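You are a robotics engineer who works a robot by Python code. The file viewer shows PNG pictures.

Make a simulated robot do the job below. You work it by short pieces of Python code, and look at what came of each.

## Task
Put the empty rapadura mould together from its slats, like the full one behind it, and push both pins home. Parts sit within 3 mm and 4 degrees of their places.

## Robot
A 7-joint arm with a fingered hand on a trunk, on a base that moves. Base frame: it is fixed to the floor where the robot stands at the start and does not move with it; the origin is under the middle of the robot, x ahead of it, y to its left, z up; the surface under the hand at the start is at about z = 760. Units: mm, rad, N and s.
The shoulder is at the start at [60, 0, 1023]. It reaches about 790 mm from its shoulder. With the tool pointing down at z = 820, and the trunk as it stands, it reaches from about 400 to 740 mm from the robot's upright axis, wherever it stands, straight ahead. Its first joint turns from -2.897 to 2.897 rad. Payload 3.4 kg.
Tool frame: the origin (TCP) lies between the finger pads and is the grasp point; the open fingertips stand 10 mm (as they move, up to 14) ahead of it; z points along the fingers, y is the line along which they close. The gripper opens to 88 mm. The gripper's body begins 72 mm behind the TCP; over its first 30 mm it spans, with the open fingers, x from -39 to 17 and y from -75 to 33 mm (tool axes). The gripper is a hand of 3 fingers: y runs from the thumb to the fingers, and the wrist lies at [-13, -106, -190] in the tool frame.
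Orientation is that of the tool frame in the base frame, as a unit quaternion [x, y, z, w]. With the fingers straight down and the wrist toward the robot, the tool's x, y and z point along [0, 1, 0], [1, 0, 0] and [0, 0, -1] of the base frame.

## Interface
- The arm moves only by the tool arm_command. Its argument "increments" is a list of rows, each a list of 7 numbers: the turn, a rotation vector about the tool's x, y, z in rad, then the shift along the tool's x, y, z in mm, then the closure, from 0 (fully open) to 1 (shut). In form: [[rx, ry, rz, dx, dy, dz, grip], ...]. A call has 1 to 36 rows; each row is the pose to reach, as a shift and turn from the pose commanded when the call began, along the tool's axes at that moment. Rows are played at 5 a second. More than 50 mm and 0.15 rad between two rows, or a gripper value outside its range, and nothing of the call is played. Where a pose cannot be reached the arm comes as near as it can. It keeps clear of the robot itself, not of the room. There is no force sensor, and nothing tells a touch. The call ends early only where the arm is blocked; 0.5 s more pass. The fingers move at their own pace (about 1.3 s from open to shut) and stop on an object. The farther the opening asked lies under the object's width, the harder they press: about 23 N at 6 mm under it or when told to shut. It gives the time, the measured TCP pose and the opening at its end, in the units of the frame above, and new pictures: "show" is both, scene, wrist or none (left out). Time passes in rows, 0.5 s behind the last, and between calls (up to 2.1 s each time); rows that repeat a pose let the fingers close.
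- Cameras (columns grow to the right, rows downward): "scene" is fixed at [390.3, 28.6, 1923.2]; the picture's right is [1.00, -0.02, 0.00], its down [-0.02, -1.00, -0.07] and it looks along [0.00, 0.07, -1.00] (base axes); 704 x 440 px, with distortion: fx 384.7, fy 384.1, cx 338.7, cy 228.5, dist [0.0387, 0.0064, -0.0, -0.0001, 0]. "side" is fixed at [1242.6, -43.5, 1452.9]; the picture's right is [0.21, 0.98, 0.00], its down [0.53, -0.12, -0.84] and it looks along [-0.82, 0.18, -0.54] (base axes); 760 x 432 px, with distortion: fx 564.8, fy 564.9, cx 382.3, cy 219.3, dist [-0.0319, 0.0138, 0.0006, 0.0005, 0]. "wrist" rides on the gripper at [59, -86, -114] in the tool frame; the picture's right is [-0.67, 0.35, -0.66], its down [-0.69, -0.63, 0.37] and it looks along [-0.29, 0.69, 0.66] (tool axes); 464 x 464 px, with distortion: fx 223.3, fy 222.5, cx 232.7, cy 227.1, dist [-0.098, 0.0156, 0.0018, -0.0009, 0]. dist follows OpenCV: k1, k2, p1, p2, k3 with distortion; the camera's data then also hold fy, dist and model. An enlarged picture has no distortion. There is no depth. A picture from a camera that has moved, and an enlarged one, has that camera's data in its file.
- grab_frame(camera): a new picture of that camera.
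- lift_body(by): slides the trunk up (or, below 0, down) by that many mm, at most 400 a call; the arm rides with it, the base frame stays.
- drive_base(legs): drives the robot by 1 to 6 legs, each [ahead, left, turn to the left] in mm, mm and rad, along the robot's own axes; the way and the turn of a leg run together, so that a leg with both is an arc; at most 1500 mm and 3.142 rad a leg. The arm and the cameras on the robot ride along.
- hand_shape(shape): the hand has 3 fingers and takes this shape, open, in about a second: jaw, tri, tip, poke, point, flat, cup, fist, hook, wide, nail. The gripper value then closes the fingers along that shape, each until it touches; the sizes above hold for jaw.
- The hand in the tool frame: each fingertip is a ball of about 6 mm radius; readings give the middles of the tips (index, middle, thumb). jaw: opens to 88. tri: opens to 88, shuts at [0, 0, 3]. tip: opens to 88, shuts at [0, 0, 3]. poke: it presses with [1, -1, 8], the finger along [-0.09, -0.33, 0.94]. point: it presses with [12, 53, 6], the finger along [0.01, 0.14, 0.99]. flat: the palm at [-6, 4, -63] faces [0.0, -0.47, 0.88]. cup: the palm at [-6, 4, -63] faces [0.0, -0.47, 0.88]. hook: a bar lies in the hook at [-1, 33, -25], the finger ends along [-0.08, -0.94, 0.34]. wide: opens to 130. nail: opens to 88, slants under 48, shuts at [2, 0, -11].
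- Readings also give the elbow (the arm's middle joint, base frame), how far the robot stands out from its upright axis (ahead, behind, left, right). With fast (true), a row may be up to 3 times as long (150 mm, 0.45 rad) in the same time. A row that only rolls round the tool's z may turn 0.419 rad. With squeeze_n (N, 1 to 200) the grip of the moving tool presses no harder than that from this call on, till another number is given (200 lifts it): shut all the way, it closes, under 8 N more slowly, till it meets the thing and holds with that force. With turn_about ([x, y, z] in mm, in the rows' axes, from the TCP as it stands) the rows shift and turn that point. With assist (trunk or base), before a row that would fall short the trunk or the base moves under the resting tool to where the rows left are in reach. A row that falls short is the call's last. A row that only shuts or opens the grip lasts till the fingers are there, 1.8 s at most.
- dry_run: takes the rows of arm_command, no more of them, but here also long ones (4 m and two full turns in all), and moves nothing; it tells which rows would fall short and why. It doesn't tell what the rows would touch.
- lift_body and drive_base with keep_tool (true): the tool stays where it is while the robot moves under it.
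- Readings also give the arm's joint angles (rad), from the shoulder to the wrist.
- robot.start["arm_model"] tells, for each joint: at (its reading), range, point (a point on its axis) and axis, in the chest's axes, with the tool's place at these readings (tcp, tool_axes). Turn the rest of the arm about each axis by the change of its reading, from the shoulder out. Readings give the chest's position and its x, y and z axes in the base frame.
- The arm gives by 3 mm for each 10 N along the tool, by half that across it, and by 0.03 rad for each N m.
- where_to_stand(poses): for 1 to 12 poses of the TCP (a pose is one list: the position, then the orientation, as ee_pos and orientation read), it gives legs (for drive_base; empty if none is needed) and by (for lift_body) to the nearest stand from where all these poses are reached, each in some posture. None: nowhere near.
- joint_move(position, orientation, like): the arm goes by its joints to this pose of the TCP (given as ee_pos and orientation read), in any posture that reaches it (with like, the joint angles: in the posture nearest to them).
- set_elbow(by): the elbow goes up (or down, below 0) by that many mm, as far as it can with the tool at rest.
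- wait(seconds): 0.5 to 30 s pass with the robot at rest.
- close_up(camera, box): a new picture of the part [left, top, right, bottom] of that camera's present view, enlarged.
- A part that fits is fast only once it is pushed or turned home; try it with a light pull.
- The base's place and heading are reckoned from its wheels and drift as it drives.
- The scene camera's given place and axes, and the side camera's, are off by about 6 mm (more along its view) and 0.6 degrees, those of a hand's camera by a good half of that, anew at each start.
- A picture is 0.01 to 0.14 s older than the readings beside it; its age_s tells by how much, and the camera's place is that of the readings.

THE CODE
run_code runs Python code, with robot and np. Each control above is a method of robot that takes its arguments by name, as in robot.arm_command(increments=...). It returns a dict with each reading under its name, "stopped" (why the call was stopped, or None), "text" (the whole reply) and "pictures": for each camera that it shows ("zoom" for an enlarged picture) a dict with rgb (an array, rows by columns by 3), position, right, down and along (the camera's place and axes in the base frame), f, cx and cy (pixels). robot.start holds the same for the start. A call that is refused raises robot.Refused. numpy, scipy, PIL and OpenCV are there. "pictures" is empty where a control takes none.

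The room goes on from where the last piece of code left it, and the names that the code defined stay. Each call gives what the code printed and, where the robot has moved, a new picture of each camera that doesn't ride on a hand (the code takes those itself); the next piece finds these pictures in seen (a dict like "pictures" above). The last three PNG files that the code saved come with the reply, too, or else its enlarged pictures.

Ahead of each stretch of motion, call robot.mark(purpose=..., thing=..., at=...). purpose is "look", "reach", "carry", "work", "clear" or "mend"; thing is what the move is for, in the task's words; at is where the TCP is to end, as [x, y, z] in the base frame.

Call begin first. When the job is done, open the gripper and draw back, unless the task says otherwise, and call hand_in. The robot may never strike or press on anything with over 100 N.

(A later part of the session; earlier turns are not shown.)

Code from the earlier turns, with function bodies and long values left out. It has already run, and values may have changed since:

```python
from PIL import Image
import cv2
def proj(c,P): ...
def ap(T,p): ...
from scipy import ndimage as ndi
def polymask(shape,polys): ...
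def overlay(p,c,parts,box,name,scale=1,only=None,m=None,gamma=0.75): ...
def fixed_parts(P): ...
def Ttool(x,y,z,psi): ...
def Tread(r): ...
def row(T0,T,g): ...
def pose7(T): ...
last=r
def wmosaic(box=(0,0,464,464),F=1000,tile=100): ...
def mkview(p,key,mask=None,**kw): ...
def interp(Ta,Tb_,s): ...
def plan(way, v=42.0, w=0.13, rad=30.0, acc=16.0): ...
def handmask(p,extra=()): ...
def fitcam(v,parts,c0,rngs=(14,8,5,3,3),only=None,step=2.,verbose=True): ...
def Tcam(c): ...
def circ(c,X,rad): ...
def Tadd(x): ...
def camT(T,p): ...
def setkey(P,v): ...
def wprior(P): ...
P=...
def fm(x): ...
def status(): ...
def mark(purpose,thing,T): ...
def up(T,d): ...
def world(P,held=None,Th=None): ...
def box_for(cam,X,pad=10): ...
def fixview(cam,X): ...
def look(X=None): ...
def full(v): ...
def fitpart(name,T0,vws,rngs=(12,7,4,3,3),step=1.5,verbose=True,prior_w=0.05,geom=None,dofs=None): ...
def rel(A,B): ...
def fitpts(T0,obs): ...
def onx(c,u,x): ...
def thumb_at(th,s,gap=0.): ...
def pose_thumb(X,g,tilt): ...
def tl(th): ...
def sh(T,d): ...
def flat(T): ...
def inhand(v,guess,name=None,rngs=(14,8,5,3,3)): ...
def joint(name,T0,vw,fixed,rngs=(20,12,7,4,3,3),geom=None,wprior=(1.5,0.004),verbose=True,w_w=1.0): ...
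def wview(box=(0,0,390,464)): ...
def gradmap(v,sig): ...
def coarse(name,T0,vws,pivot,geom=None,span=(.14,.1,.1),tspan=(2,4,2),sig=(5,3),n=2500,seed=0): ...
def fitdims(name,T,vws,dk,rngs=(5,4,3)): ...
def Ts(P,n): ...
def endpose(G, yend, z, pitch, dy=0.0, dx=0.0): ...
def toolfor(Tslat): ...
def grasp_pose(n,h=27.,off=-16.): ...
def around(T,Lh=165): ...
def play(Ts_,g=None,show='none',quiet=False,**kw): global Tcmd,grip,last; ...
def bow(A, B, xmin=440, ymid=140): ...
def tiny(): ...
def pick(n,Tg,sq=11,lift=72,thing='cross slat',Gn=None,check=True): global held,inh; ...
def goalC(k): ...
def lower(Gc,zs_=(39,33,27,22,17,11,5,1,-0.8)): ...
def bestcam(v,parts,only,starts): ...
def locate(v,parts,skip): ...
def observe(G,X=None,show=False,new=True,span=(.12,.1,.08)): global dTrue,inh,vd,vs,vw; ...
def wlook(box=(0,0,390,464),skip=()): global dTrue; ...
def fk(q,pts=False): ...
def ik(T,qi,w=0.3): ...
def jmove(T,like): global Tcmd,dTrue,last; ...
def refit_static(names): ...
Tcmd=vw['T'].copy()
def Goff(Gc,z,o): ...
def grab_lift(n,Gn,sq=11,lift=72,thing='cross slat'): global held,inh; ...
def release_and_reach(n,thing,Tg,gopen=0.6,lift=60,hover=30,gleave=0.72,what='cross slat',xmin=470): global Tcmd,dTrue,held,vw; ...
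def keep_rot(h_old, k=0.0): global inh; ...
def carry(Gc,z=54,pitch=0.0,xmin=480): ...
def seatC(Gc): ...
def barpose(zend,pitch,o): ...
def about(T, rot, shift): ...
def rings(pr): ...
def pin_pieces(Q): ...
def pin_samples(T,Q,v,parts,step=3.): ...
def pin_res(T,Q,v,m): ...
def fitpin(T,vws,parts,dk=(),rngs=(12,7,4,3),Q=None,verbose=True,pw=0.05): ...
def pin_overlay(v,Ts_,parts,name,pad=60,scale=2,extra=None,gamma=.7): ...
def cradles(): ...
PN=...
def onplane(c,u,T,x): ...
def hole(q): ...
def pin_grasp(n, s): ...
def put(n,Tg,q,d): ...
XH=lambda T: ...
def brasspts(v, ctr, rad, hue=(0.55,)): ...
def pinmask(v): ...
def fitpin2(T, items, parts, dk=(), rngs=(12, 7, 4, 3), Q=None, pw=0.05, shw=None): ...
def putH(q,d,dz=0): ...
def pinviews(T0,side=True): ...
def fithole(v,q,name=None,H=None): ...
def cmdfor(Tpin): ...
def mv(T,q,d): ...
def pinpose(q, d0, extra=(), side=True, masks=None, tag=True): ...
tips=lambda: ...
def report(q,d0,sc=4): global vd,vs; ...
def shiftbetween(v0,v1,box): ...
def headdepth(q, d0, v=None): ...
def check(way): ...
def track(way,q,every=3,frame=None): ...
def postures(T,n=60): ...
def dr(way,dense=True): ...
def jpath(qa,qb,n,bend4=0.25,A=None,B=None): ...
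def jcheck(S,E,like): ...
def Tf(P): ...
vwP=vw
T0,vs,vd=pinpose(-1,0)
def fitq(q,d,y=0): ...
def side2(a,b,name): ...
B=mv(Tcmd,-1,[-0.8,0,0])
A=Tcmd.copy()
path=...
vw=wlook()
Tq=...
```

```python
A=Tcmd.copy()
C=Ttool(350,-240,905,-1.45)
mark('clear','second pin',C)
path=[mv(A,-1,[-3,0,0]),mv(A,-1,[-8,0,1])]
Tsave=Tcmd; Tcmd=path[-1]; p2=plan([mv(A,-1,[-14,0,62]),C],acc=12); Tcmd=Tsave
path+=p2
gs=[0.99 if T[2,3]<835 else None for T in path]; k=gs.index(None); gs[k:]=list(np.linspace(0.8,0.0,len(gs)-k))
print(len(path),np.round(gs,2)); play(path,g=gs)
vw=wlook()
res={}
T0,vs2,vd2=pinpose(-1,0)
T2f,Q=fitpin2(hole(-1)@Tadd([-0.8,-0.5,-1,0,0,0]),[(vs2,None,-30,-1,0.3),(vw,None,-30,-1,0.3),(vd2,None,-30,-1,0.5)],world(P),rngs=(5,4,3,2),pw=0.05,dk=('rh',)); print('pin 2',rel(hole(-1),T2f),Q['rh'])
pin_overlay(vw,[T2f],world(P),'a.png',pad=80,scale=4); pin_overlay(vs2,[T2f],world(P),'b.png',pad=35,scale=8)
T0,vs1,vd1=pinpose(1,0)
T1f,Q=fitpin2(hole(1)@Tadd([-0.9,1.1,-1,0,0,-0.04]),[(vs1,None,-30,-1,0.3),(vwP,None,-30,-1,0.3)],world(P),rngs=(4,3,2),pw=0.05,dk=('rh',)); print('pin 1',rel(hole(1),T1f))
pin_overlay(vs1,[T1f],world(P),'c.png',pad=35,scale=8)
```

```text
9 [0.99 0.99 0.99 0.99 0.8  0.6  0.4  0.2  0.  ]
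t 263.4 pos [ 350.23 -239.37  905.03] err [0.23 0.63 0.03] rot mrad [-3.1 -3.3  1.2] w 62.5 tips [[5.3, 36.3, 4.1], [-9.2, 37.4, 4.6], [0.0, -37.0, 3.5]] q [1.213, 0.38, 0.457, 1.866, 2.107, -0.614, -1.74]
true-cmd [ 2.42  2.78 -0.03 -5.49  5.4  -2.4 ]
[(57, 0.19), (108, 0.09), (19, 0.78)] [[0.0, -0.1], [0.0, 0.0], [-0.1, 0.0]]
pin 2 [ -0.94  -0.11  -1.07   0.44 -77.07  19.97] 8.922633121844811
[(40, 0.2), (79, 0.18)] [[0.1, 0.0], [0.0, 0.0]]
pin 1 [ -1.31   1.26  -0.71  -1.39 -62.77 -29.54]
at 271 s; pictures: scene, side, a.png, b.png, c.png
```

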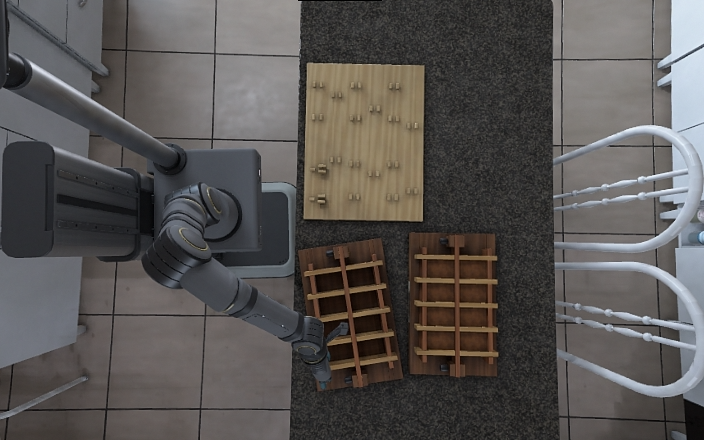

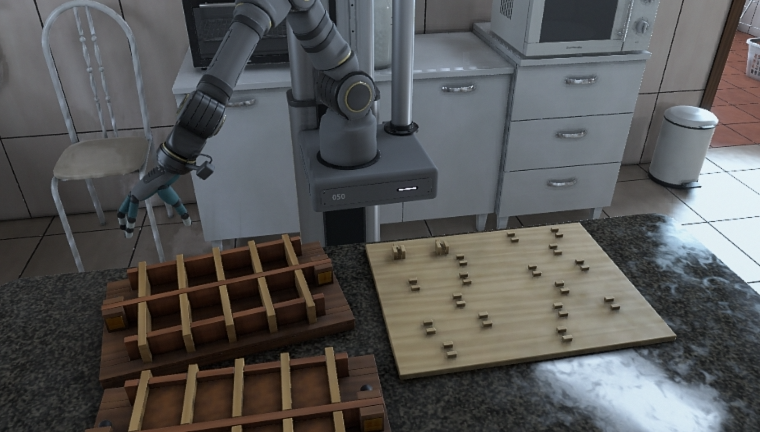

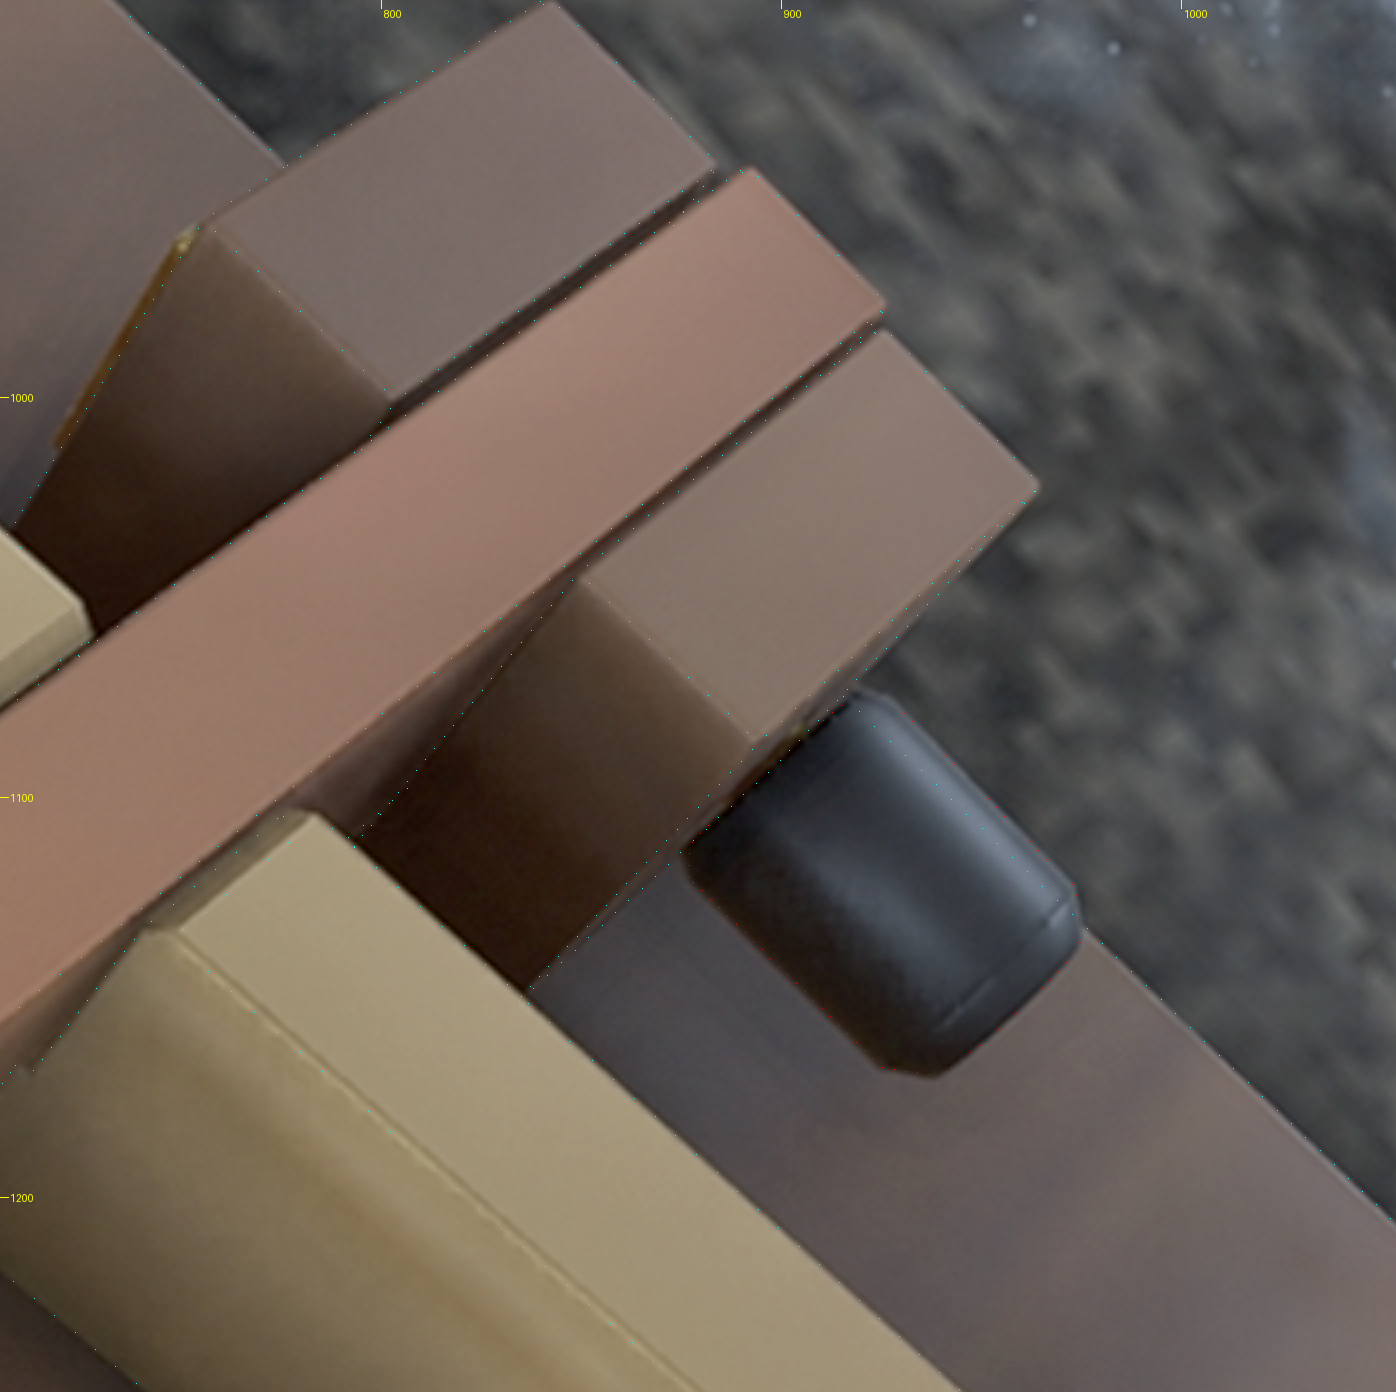

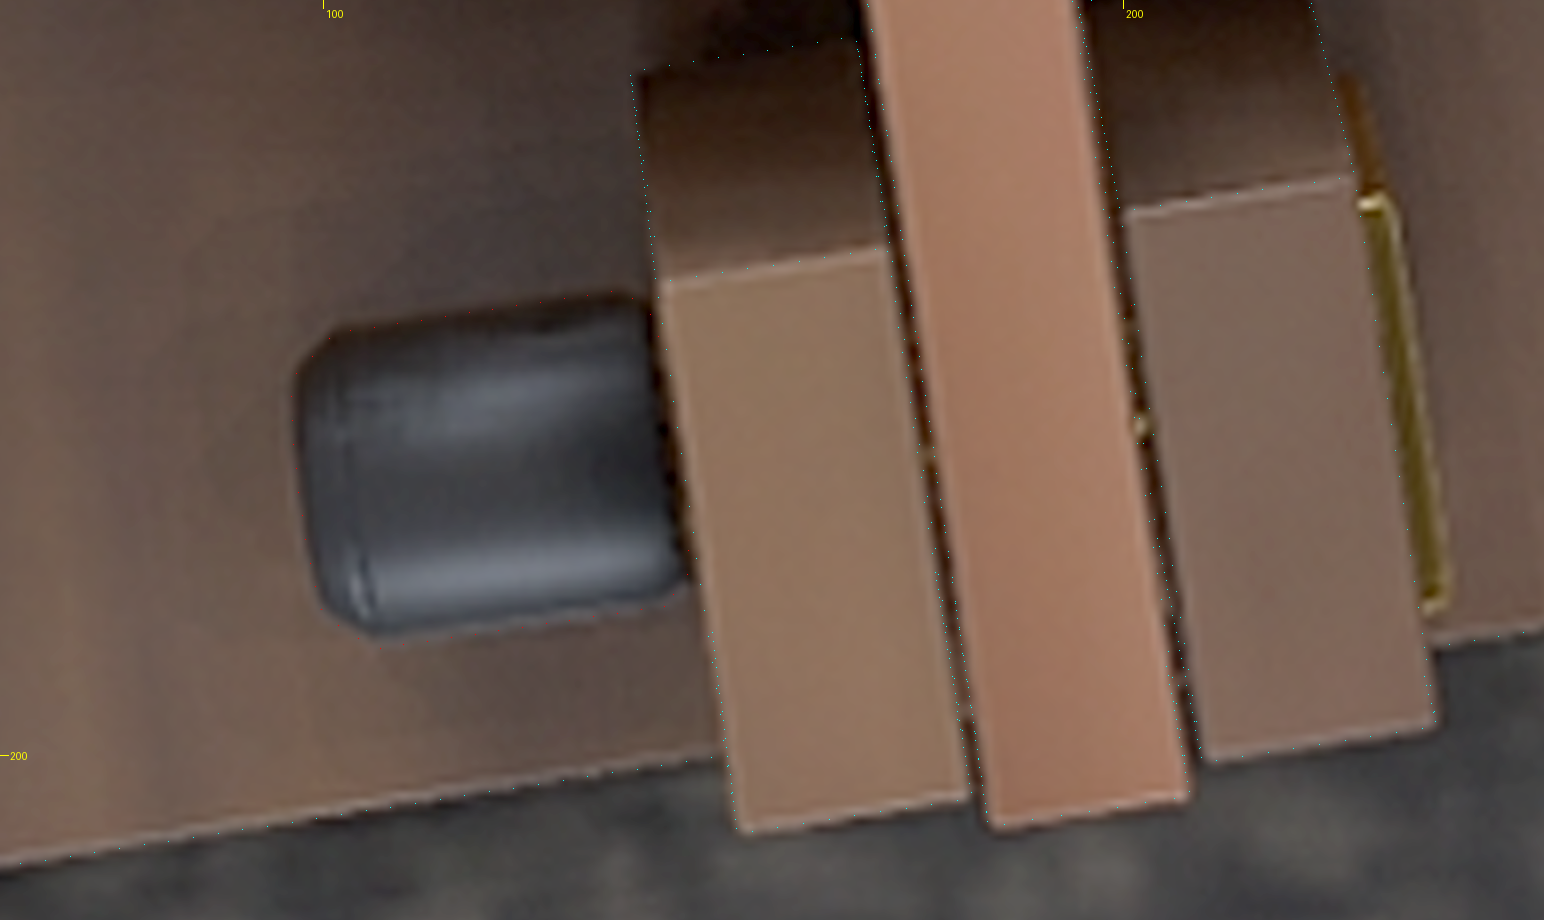

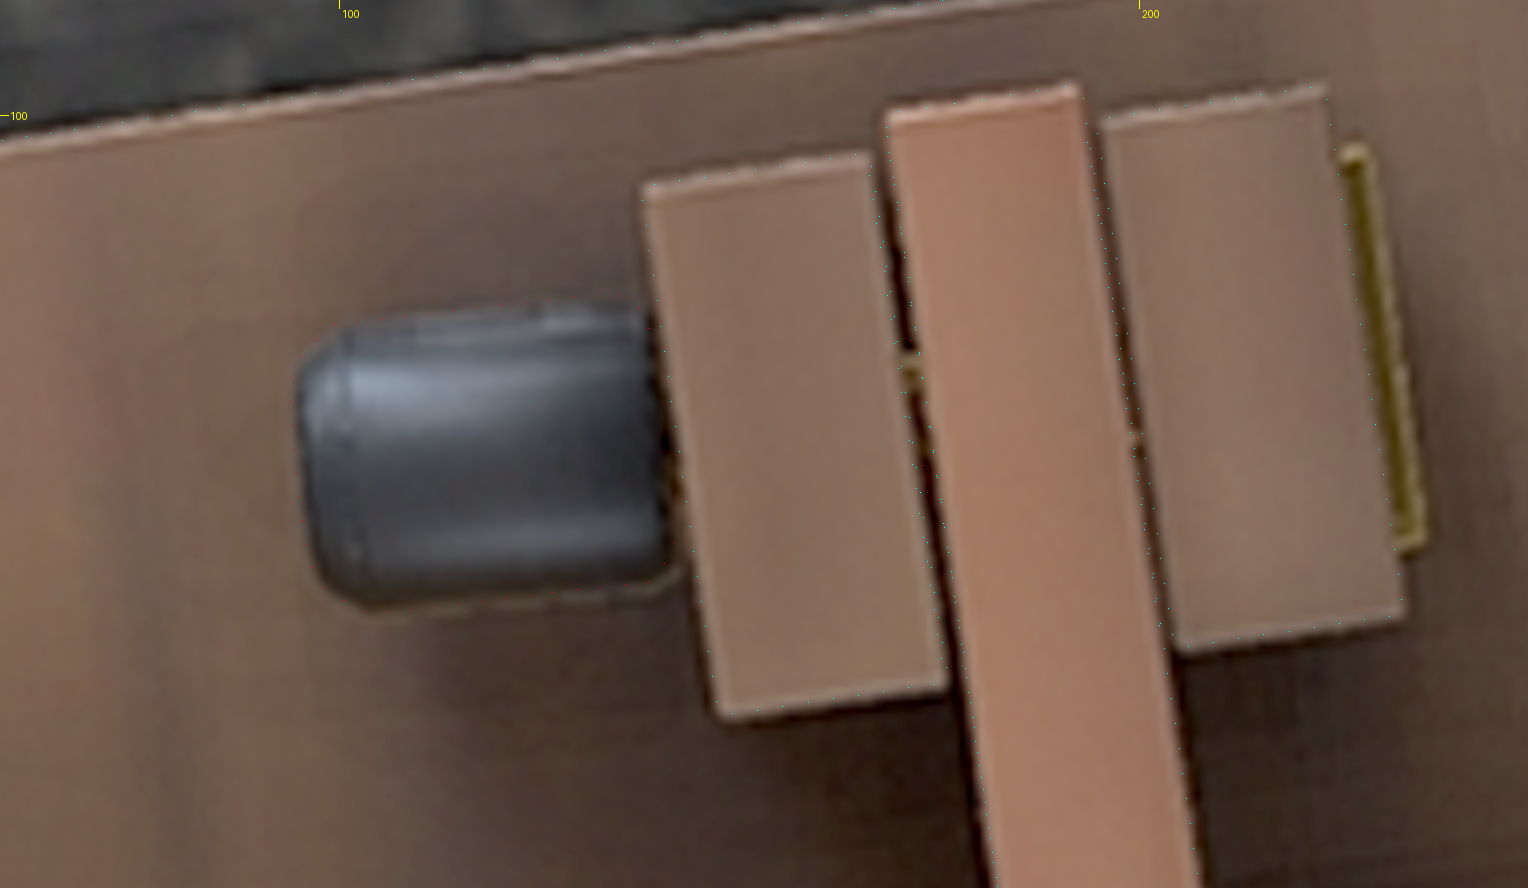

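```python
def edge_line(v,T,side,xs=np.linspace(-17.5,-2.5,31),half=5,Q=None):
    # offset (mm) of the head's silhouette line from the model, along the head
    Q=Q or PN; c=v['cf']; out=[]; profs=[]
    a=T[:3,0]
    for x in xs:
        C=ap(T,[x,0,0]); d=C-c['pos']; dp=d-a*(a@d); D=np.linalg.norm(dp); e=dp/D; n=np.cross(a,e)*side
        s=Q['rh']/D; X=C+Q['rh']*(n*np.sqrt(1-s*s)-e*s)
        off=np.linspace(-2,2,41); U=proj(c,X+off[:,None]*n)
        im=v['p']['rgb'].astype(float)
        profs.append(np.stack([ndi.map_coordinates(im[...,k],[U[:,1],U[:,0]],order=1) for k in range(3)],-1))
    return np.array(profs)
def strips(v,T):
    ims=[edge_line(v,T,s,xs=np.linspace(-24,2,131)) for s in (1,-1)]
    ims=[np.transpose(i,(1,0,2)) for i in ims]
    I=np.concatenate([ims[0][::-1],np.zeros((3,131,3)),ims[1]],0); I=(255*(I/255)**0.6).astype(np.uint8)
    I=cv2.resize(I,None,fx=8,fy=4,interpolation=cv2.INTER_CUBIC); I[82,::6]=[255,0,0]; I[82+44*4,::6]=[255,0,0]; return I
H1n=hole(1)@Tadd([-1.3,1.25,-0.7,0,0,0]); H2n=hole(-1)@Tadd([-0.9,-0.1,-1.1,0,0,0])
Image.fromarray(np.concatenate([strips(vwP,H1n),np.full((12,1048,3),255,np.uint8),strips(vs1,H1n)],0)).save('a.png')
Image.fromarray(np.concatenate([strips(vw,H2n),np.full((12,1048,3),255,np.uint8),strips(vs2,H2n)],0)).save('b.png')
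```

```text
at 271 s; pictures: a.png, b.png
```

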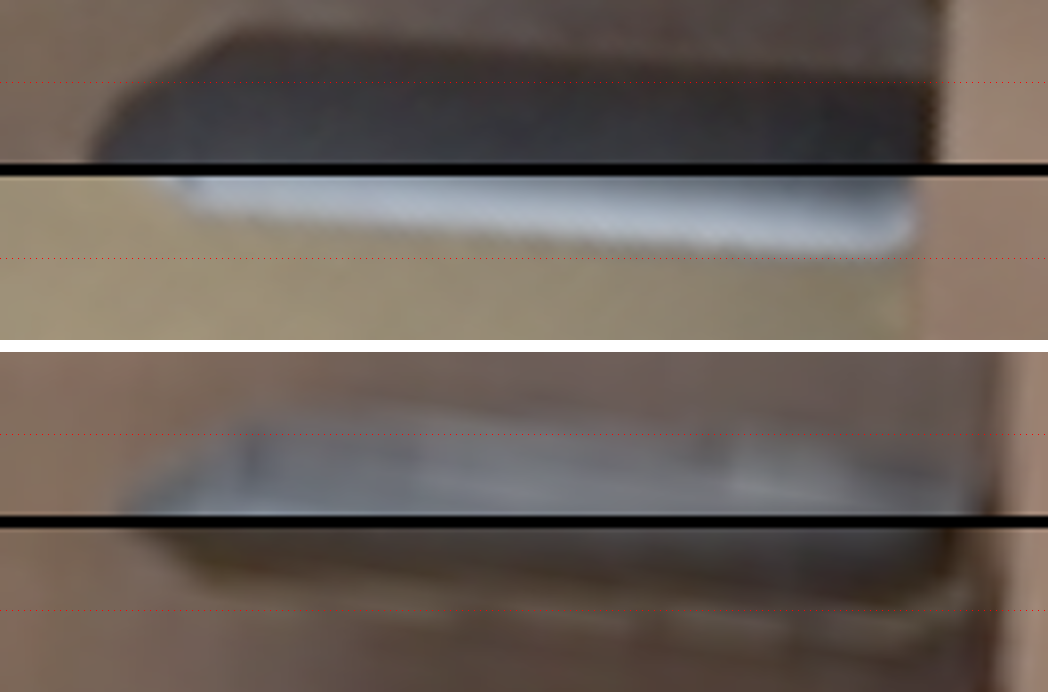

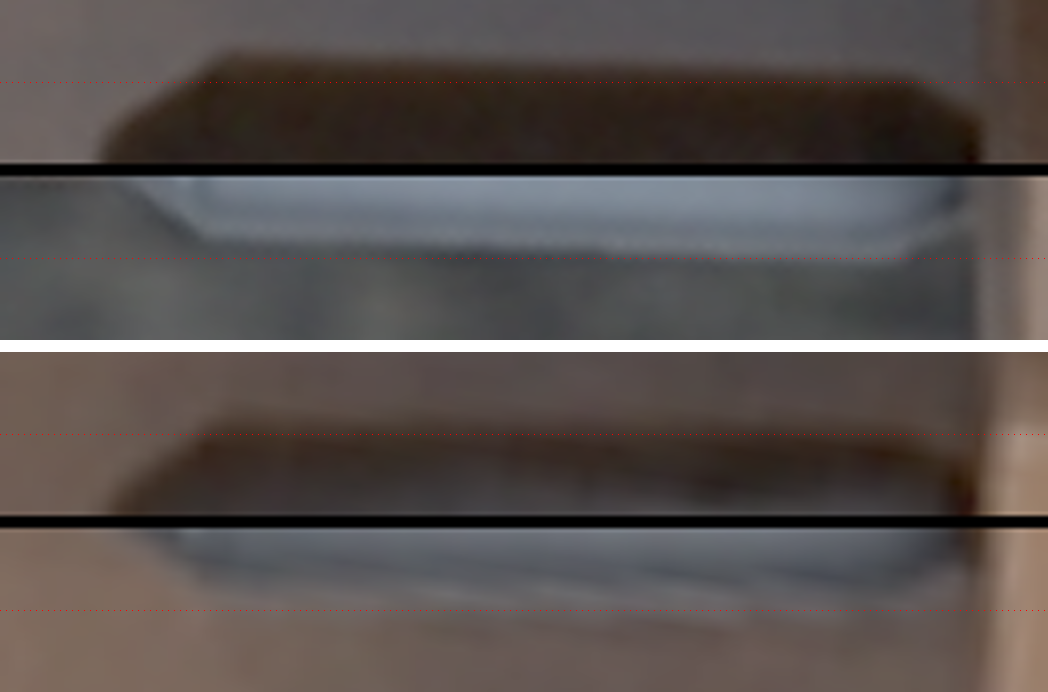

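```python
ba=P['ba']
def toolat(q,x,y,z): return Ttool(*ap(hole(q),[x,y,z]),ba-np.pi/2)
Gh=toolat(1,-37.5,2.2,38)
way=[toolat(1,-37.5,-45,80),Gh]
print(dr(plan(way)+[toolat(1,-37.5,2.2,2),toolat(1,-29,2.2,2),toolat(1,-42,2.2,2),toolat(1,-45,2.2,65),toolat(1,-60,30,110)]))
mark('mend','first pin',toolat(1,-31,2.2,2))
path=plan(way); n=len(path)
play(path,g=list(np.interp(np.arange(n),[0,n-3],[0.15,0.99])))
vw=wlook(); 
Th=np.linalg.inv(hole(1))@vw['T']; print(Th[:3,3],ap(Th,np.array(last['fingertips'])).round(1).tolist())
pin_overlay(vw,[T1f],world(P),'a.png',pad=300,scale=1.3)
Image.fromarray(strips(vw,H1n)).save('b.png')
```

```text
every row is in reach
t 276.7 pos [344.73  31.08 837.22] err [ 0.13  1.03 -0.81] rot mrad [ 2.7  1.  -3. ] w 0.0 tips [[5.4, 2.5, 3.3], [-10.7, 1.2, 2.4], [0.6, -4.2, 2.6]] q [0.74, 0.18, 0.691, 2.445, 1.977, -0.833, -0.815]
true-cmd [1.46 1.95 1.49 0.16 0.77 1.89]
[-36.04   0.25  36.51] [[-30.6, -2.3, 33.2], [-46.7, -0.9, 34.1], [-35.4, 4.5, 33.9]]
at 277 s; pictures: scene, side, a.png, b.png
```

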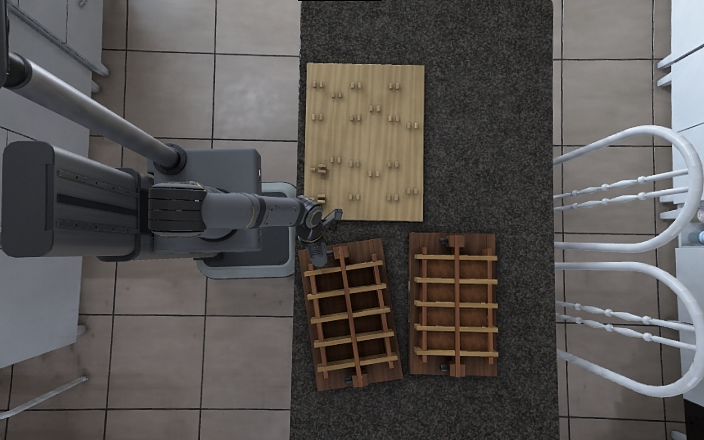

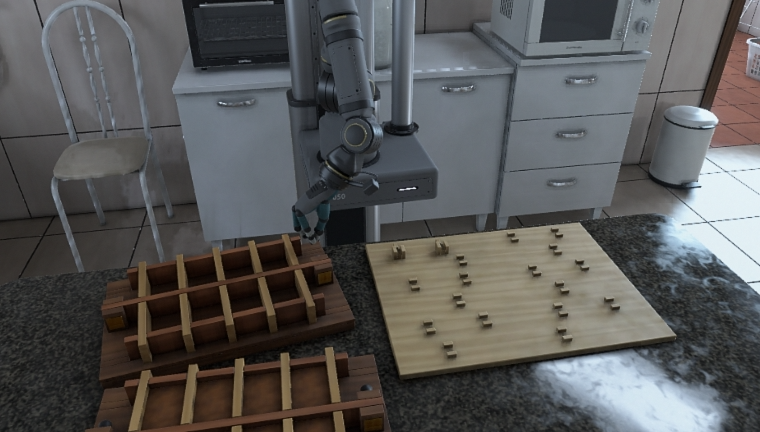

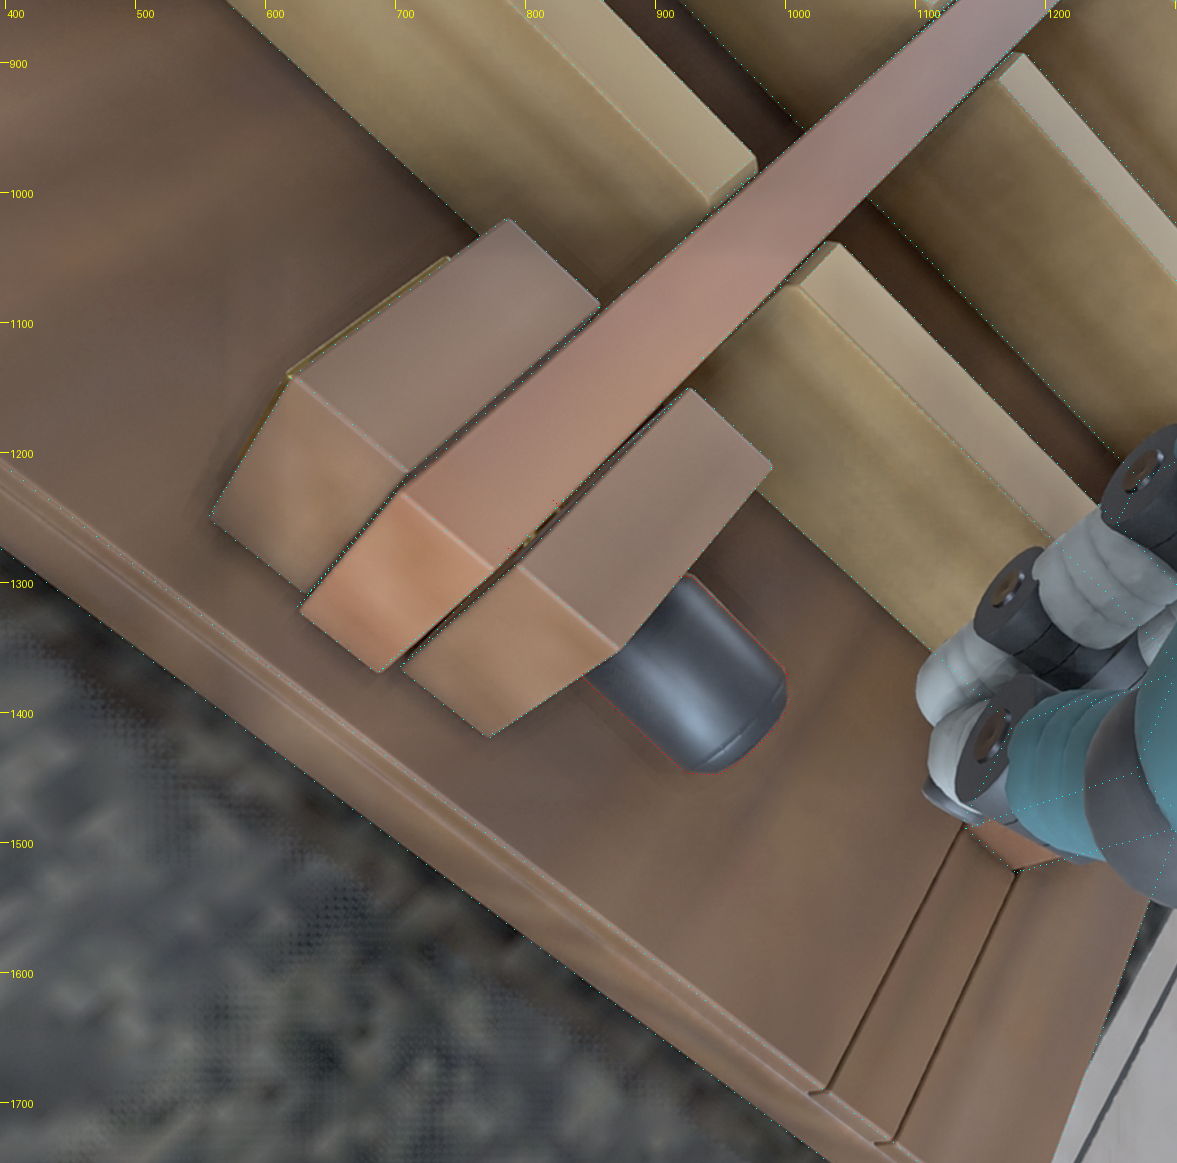

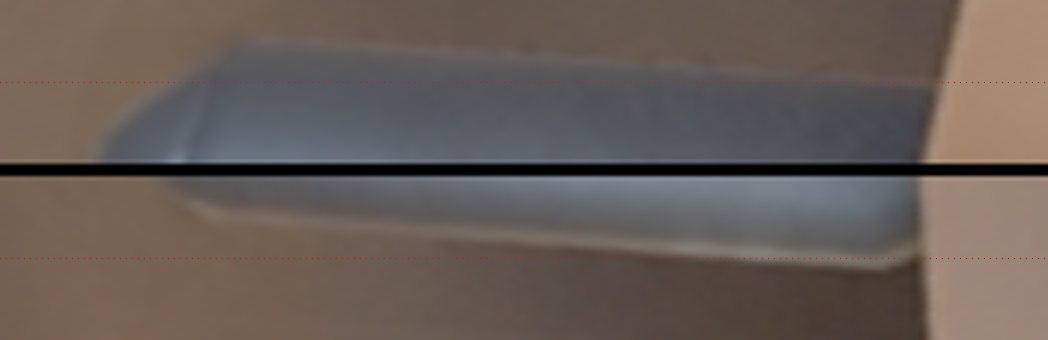

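```python
def tcmd(x,y,z): return toolat(1,x,y,z)@np.linalg.inv(vw['T'])@Tcmd
way=[tcmd(-37.3,1.6,29),tcmd(-37.3,2.8,18),tcmd(-37.2,3.2,8),tcmd(-36.5,3.3,2.6),tcmd(-34.5,3.3,1.5),tcmd(-32.2,3.3,1.5),tcmd(-30.6,3.0,1.7),tcmd(-29.8,2.2,2.1),tcmd(-29.4,1.5,2.4)]
play(way)
vw=wlook(); Th=np.linalg.inv(hole(1))@vw['T']; print(Th[:3,3],ap(Th,np.array(last['fingertips'])).round(1).tolist())
T0,vs1,vd1=pinpose(1,0)
Hn=hole(1)@Tadd([-0.8,0.6,-0.7,0,0,0])
Image.fromarray(np.concatenate([strips(vw,Hn),np.full((12,1048,3),255,np.uint8),strips(vs1,Hn)],0)).save('a.png')
pin_overlay(vw,[Hn],world(P),'b.png',pad=120,scale=2); pin_overlay(vs1,[Hn],world(P),'c.png',pad=35,scale=6)
```

```text
t 279.0 pos [349.1   32.6  803.02] err [-1.92  0.48 -0.91] rot mrad [2.7 4.3 3.1] w 0.0 tips [[6.5, 2.4, 3.2], [-8.9, 1.2, 3.4], [-0.9, -2.7, 1.6]] q [0.681, 0.349, 0.634, 2.424, 1.798, -0.859, -0.639]
true-cmd [-0.66  1.51  0.85  2.61  0.2  -2.05]
[-31.52   1.93   3.05] [[-25.0, -0.4, -0.2], [-40.4, 0.7, -0.4], [-32.4, 4.6, 1.5]]
at 279 s; pictures: scene, side, a.png, b.png, c.png
```

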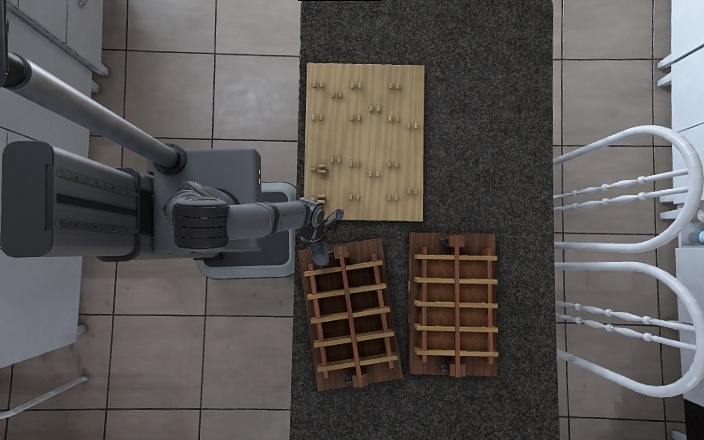

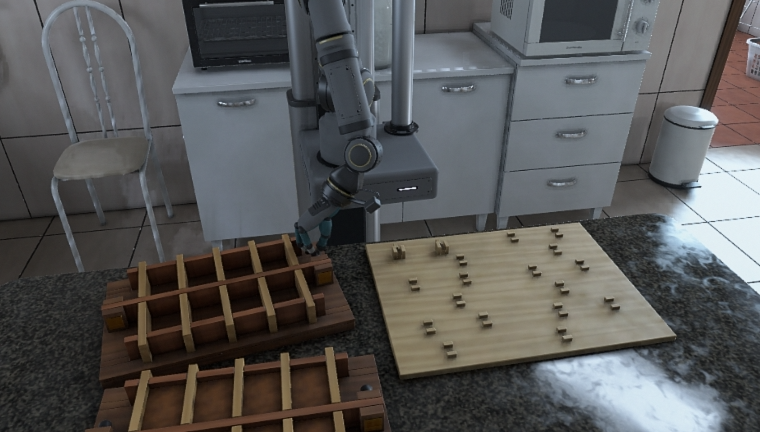

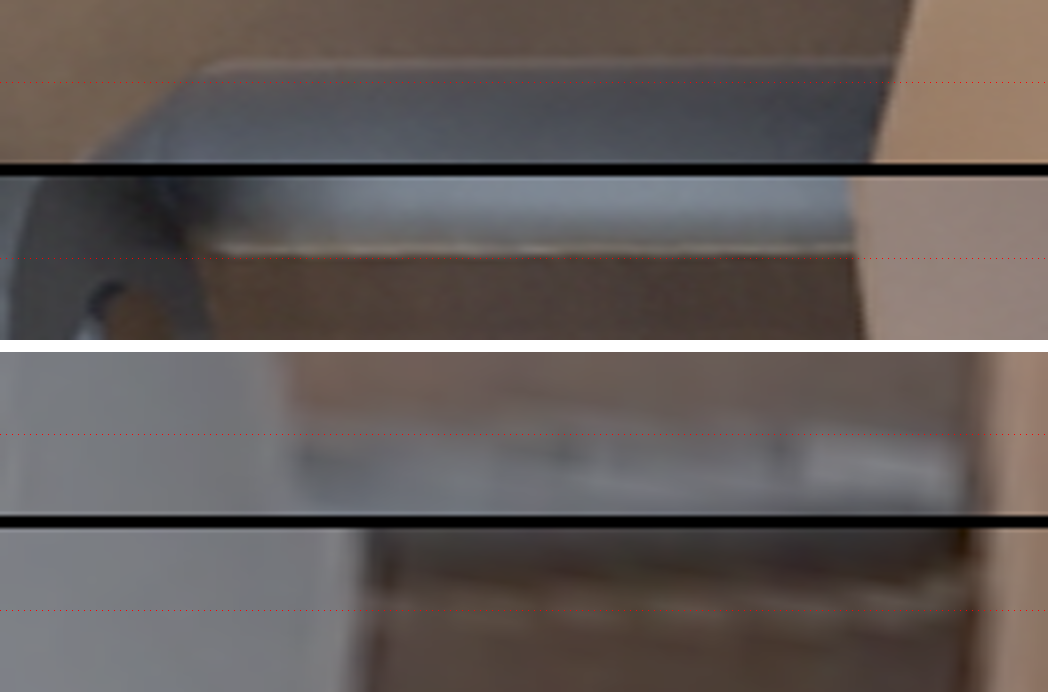

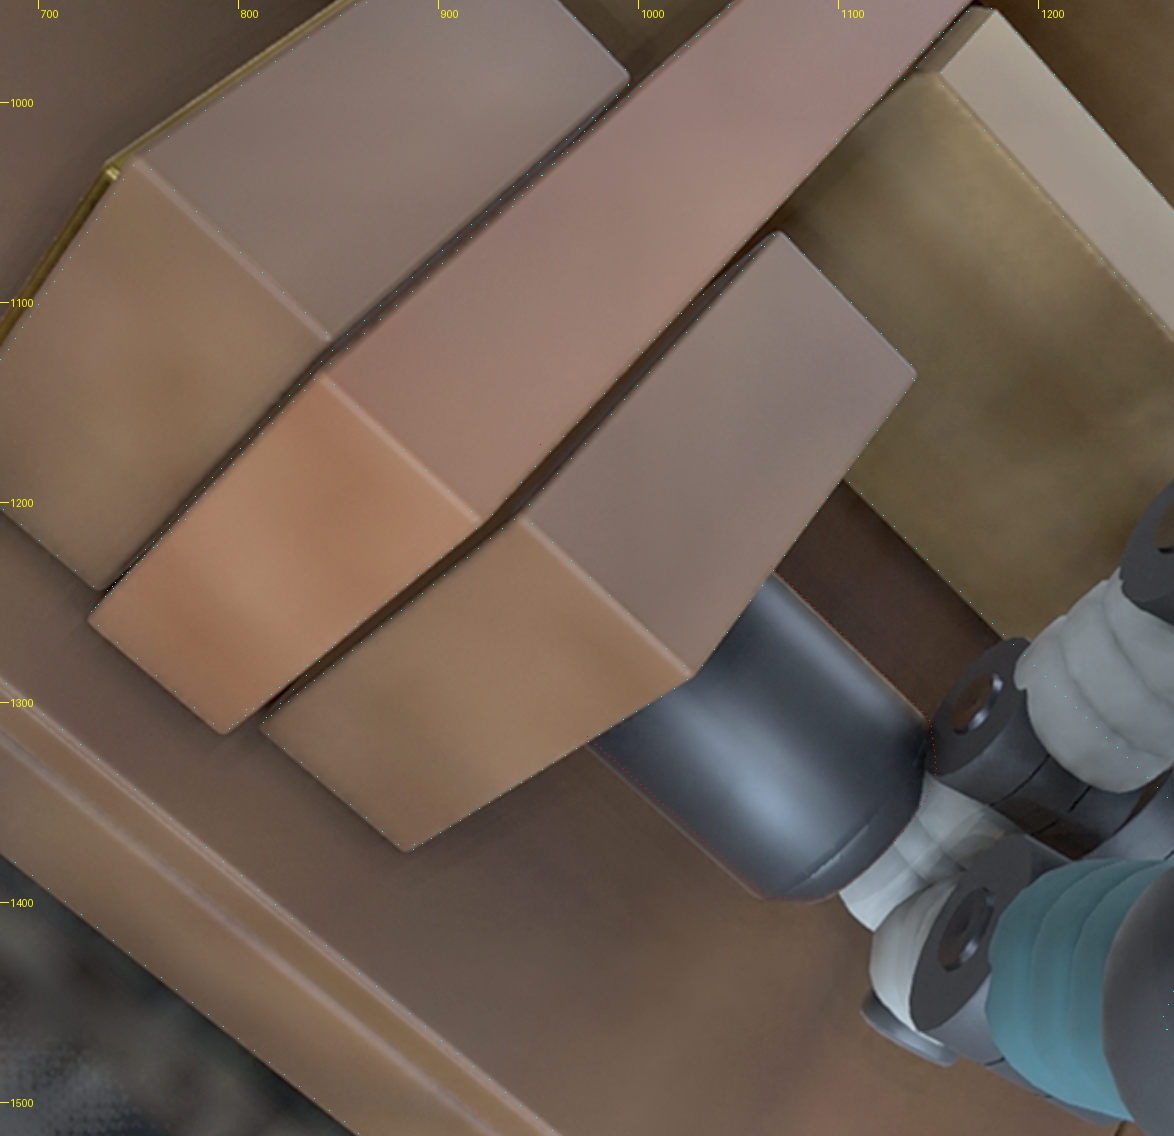

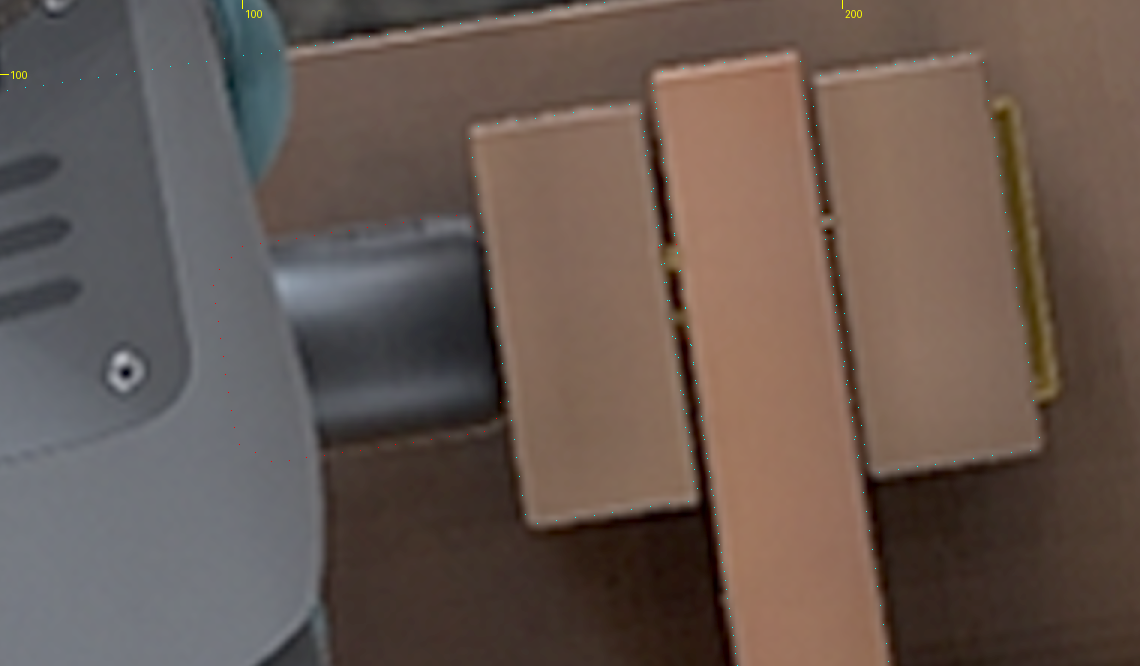

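```python
A=Tcmd.copy()
C=toolat(1,-30,150,105)
mark('clear','first pin',C)
path=[mv(A,1,[-1.2,0.2,0]),mv(A,1,[-2.6,0.3,0]),mv(A,1,[-5,0.3,0]),mv(A,1,[-9,0.5,2])]
Tsave=Tcmd; Tcmd=path[-1]; p2=plan([mv(A,1,[-12,4,62]),C],acc=12); Tcmd=Tsave
path+=p2
gs=[0.99 if T[2,3]<835 else None for T in path]; k=gs.index(None); gs[k:]=list(np.linspace(0.7,0.0,len(gs)-k))
print(len(path),np.round(gs,2)); play(path,g=gs)
vw=wlook()
T0,vs1,vd1=pinpose(1,0); T0,vs2,vd2=pinpose(-1,0)
T1f,Q=fitpin2(hole(1)@Tadd([-0.9,0.6,-1,0,-0.055,0]),[(vs1,None,-30,-1,0.3),(vw,None,-30,-1,0.3)],world(P),rngs=(3,2.5,2),pw=0.05,dk=('rh',)); print('pin 1',rel(hole(1),T1f))
Hn=hole(1)@Tadd([-0.9,0.6,-1.0,0,0,0])
d=vw['cf']['pos']-Hn[:3,3]; print('view dir',hole(1)[:3,:3].T@d)
Image.fromarray(np.concatenate([strips(vw,Hn),np.full((12,1048,3),255,np.uint8),strips(vs1,Hn)],0)).save('a.png')
pin_overlay(vw,[T1f],world(P),'b.png',pad=70,scale=4); pin_overlay(vs1,[T1f],world(P),'c.png',pad=35,scale=8)
```

```text
12 [0.99 0.99 0.99 0.99 0.99 0.7  0.58 0.47 0.35 0.23 0.12 0.  ]
t 282.0 pos [333.1  178.46 904.03] err [-0.52  0.82 -1.  ] rot mrad [-1.2 -1.2 -1. ] w 76.0 tips [[6.2, 43.0, 4.5], [-9.9, 43.1, 4.2], [-0.4, -43.4, 2.4]] q [0.461, -0.01, 0.944, 2.328, 2.489, -1.168, -0.841]
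true-cmd [-0.06  0.73  1.47 -3.13  3.17  1.31]
[(52, 0.28), (89, 0.3)] [[0.0, 0.0], [0.0, 0.0]]
pin 1 [-1.23  0.42 -1.16 -0.01  0.76  0.37]
view dir [ 24.83 232.37 218.77]
at 288 s; pictures: scene, side, a.png, b.png, c.png
```

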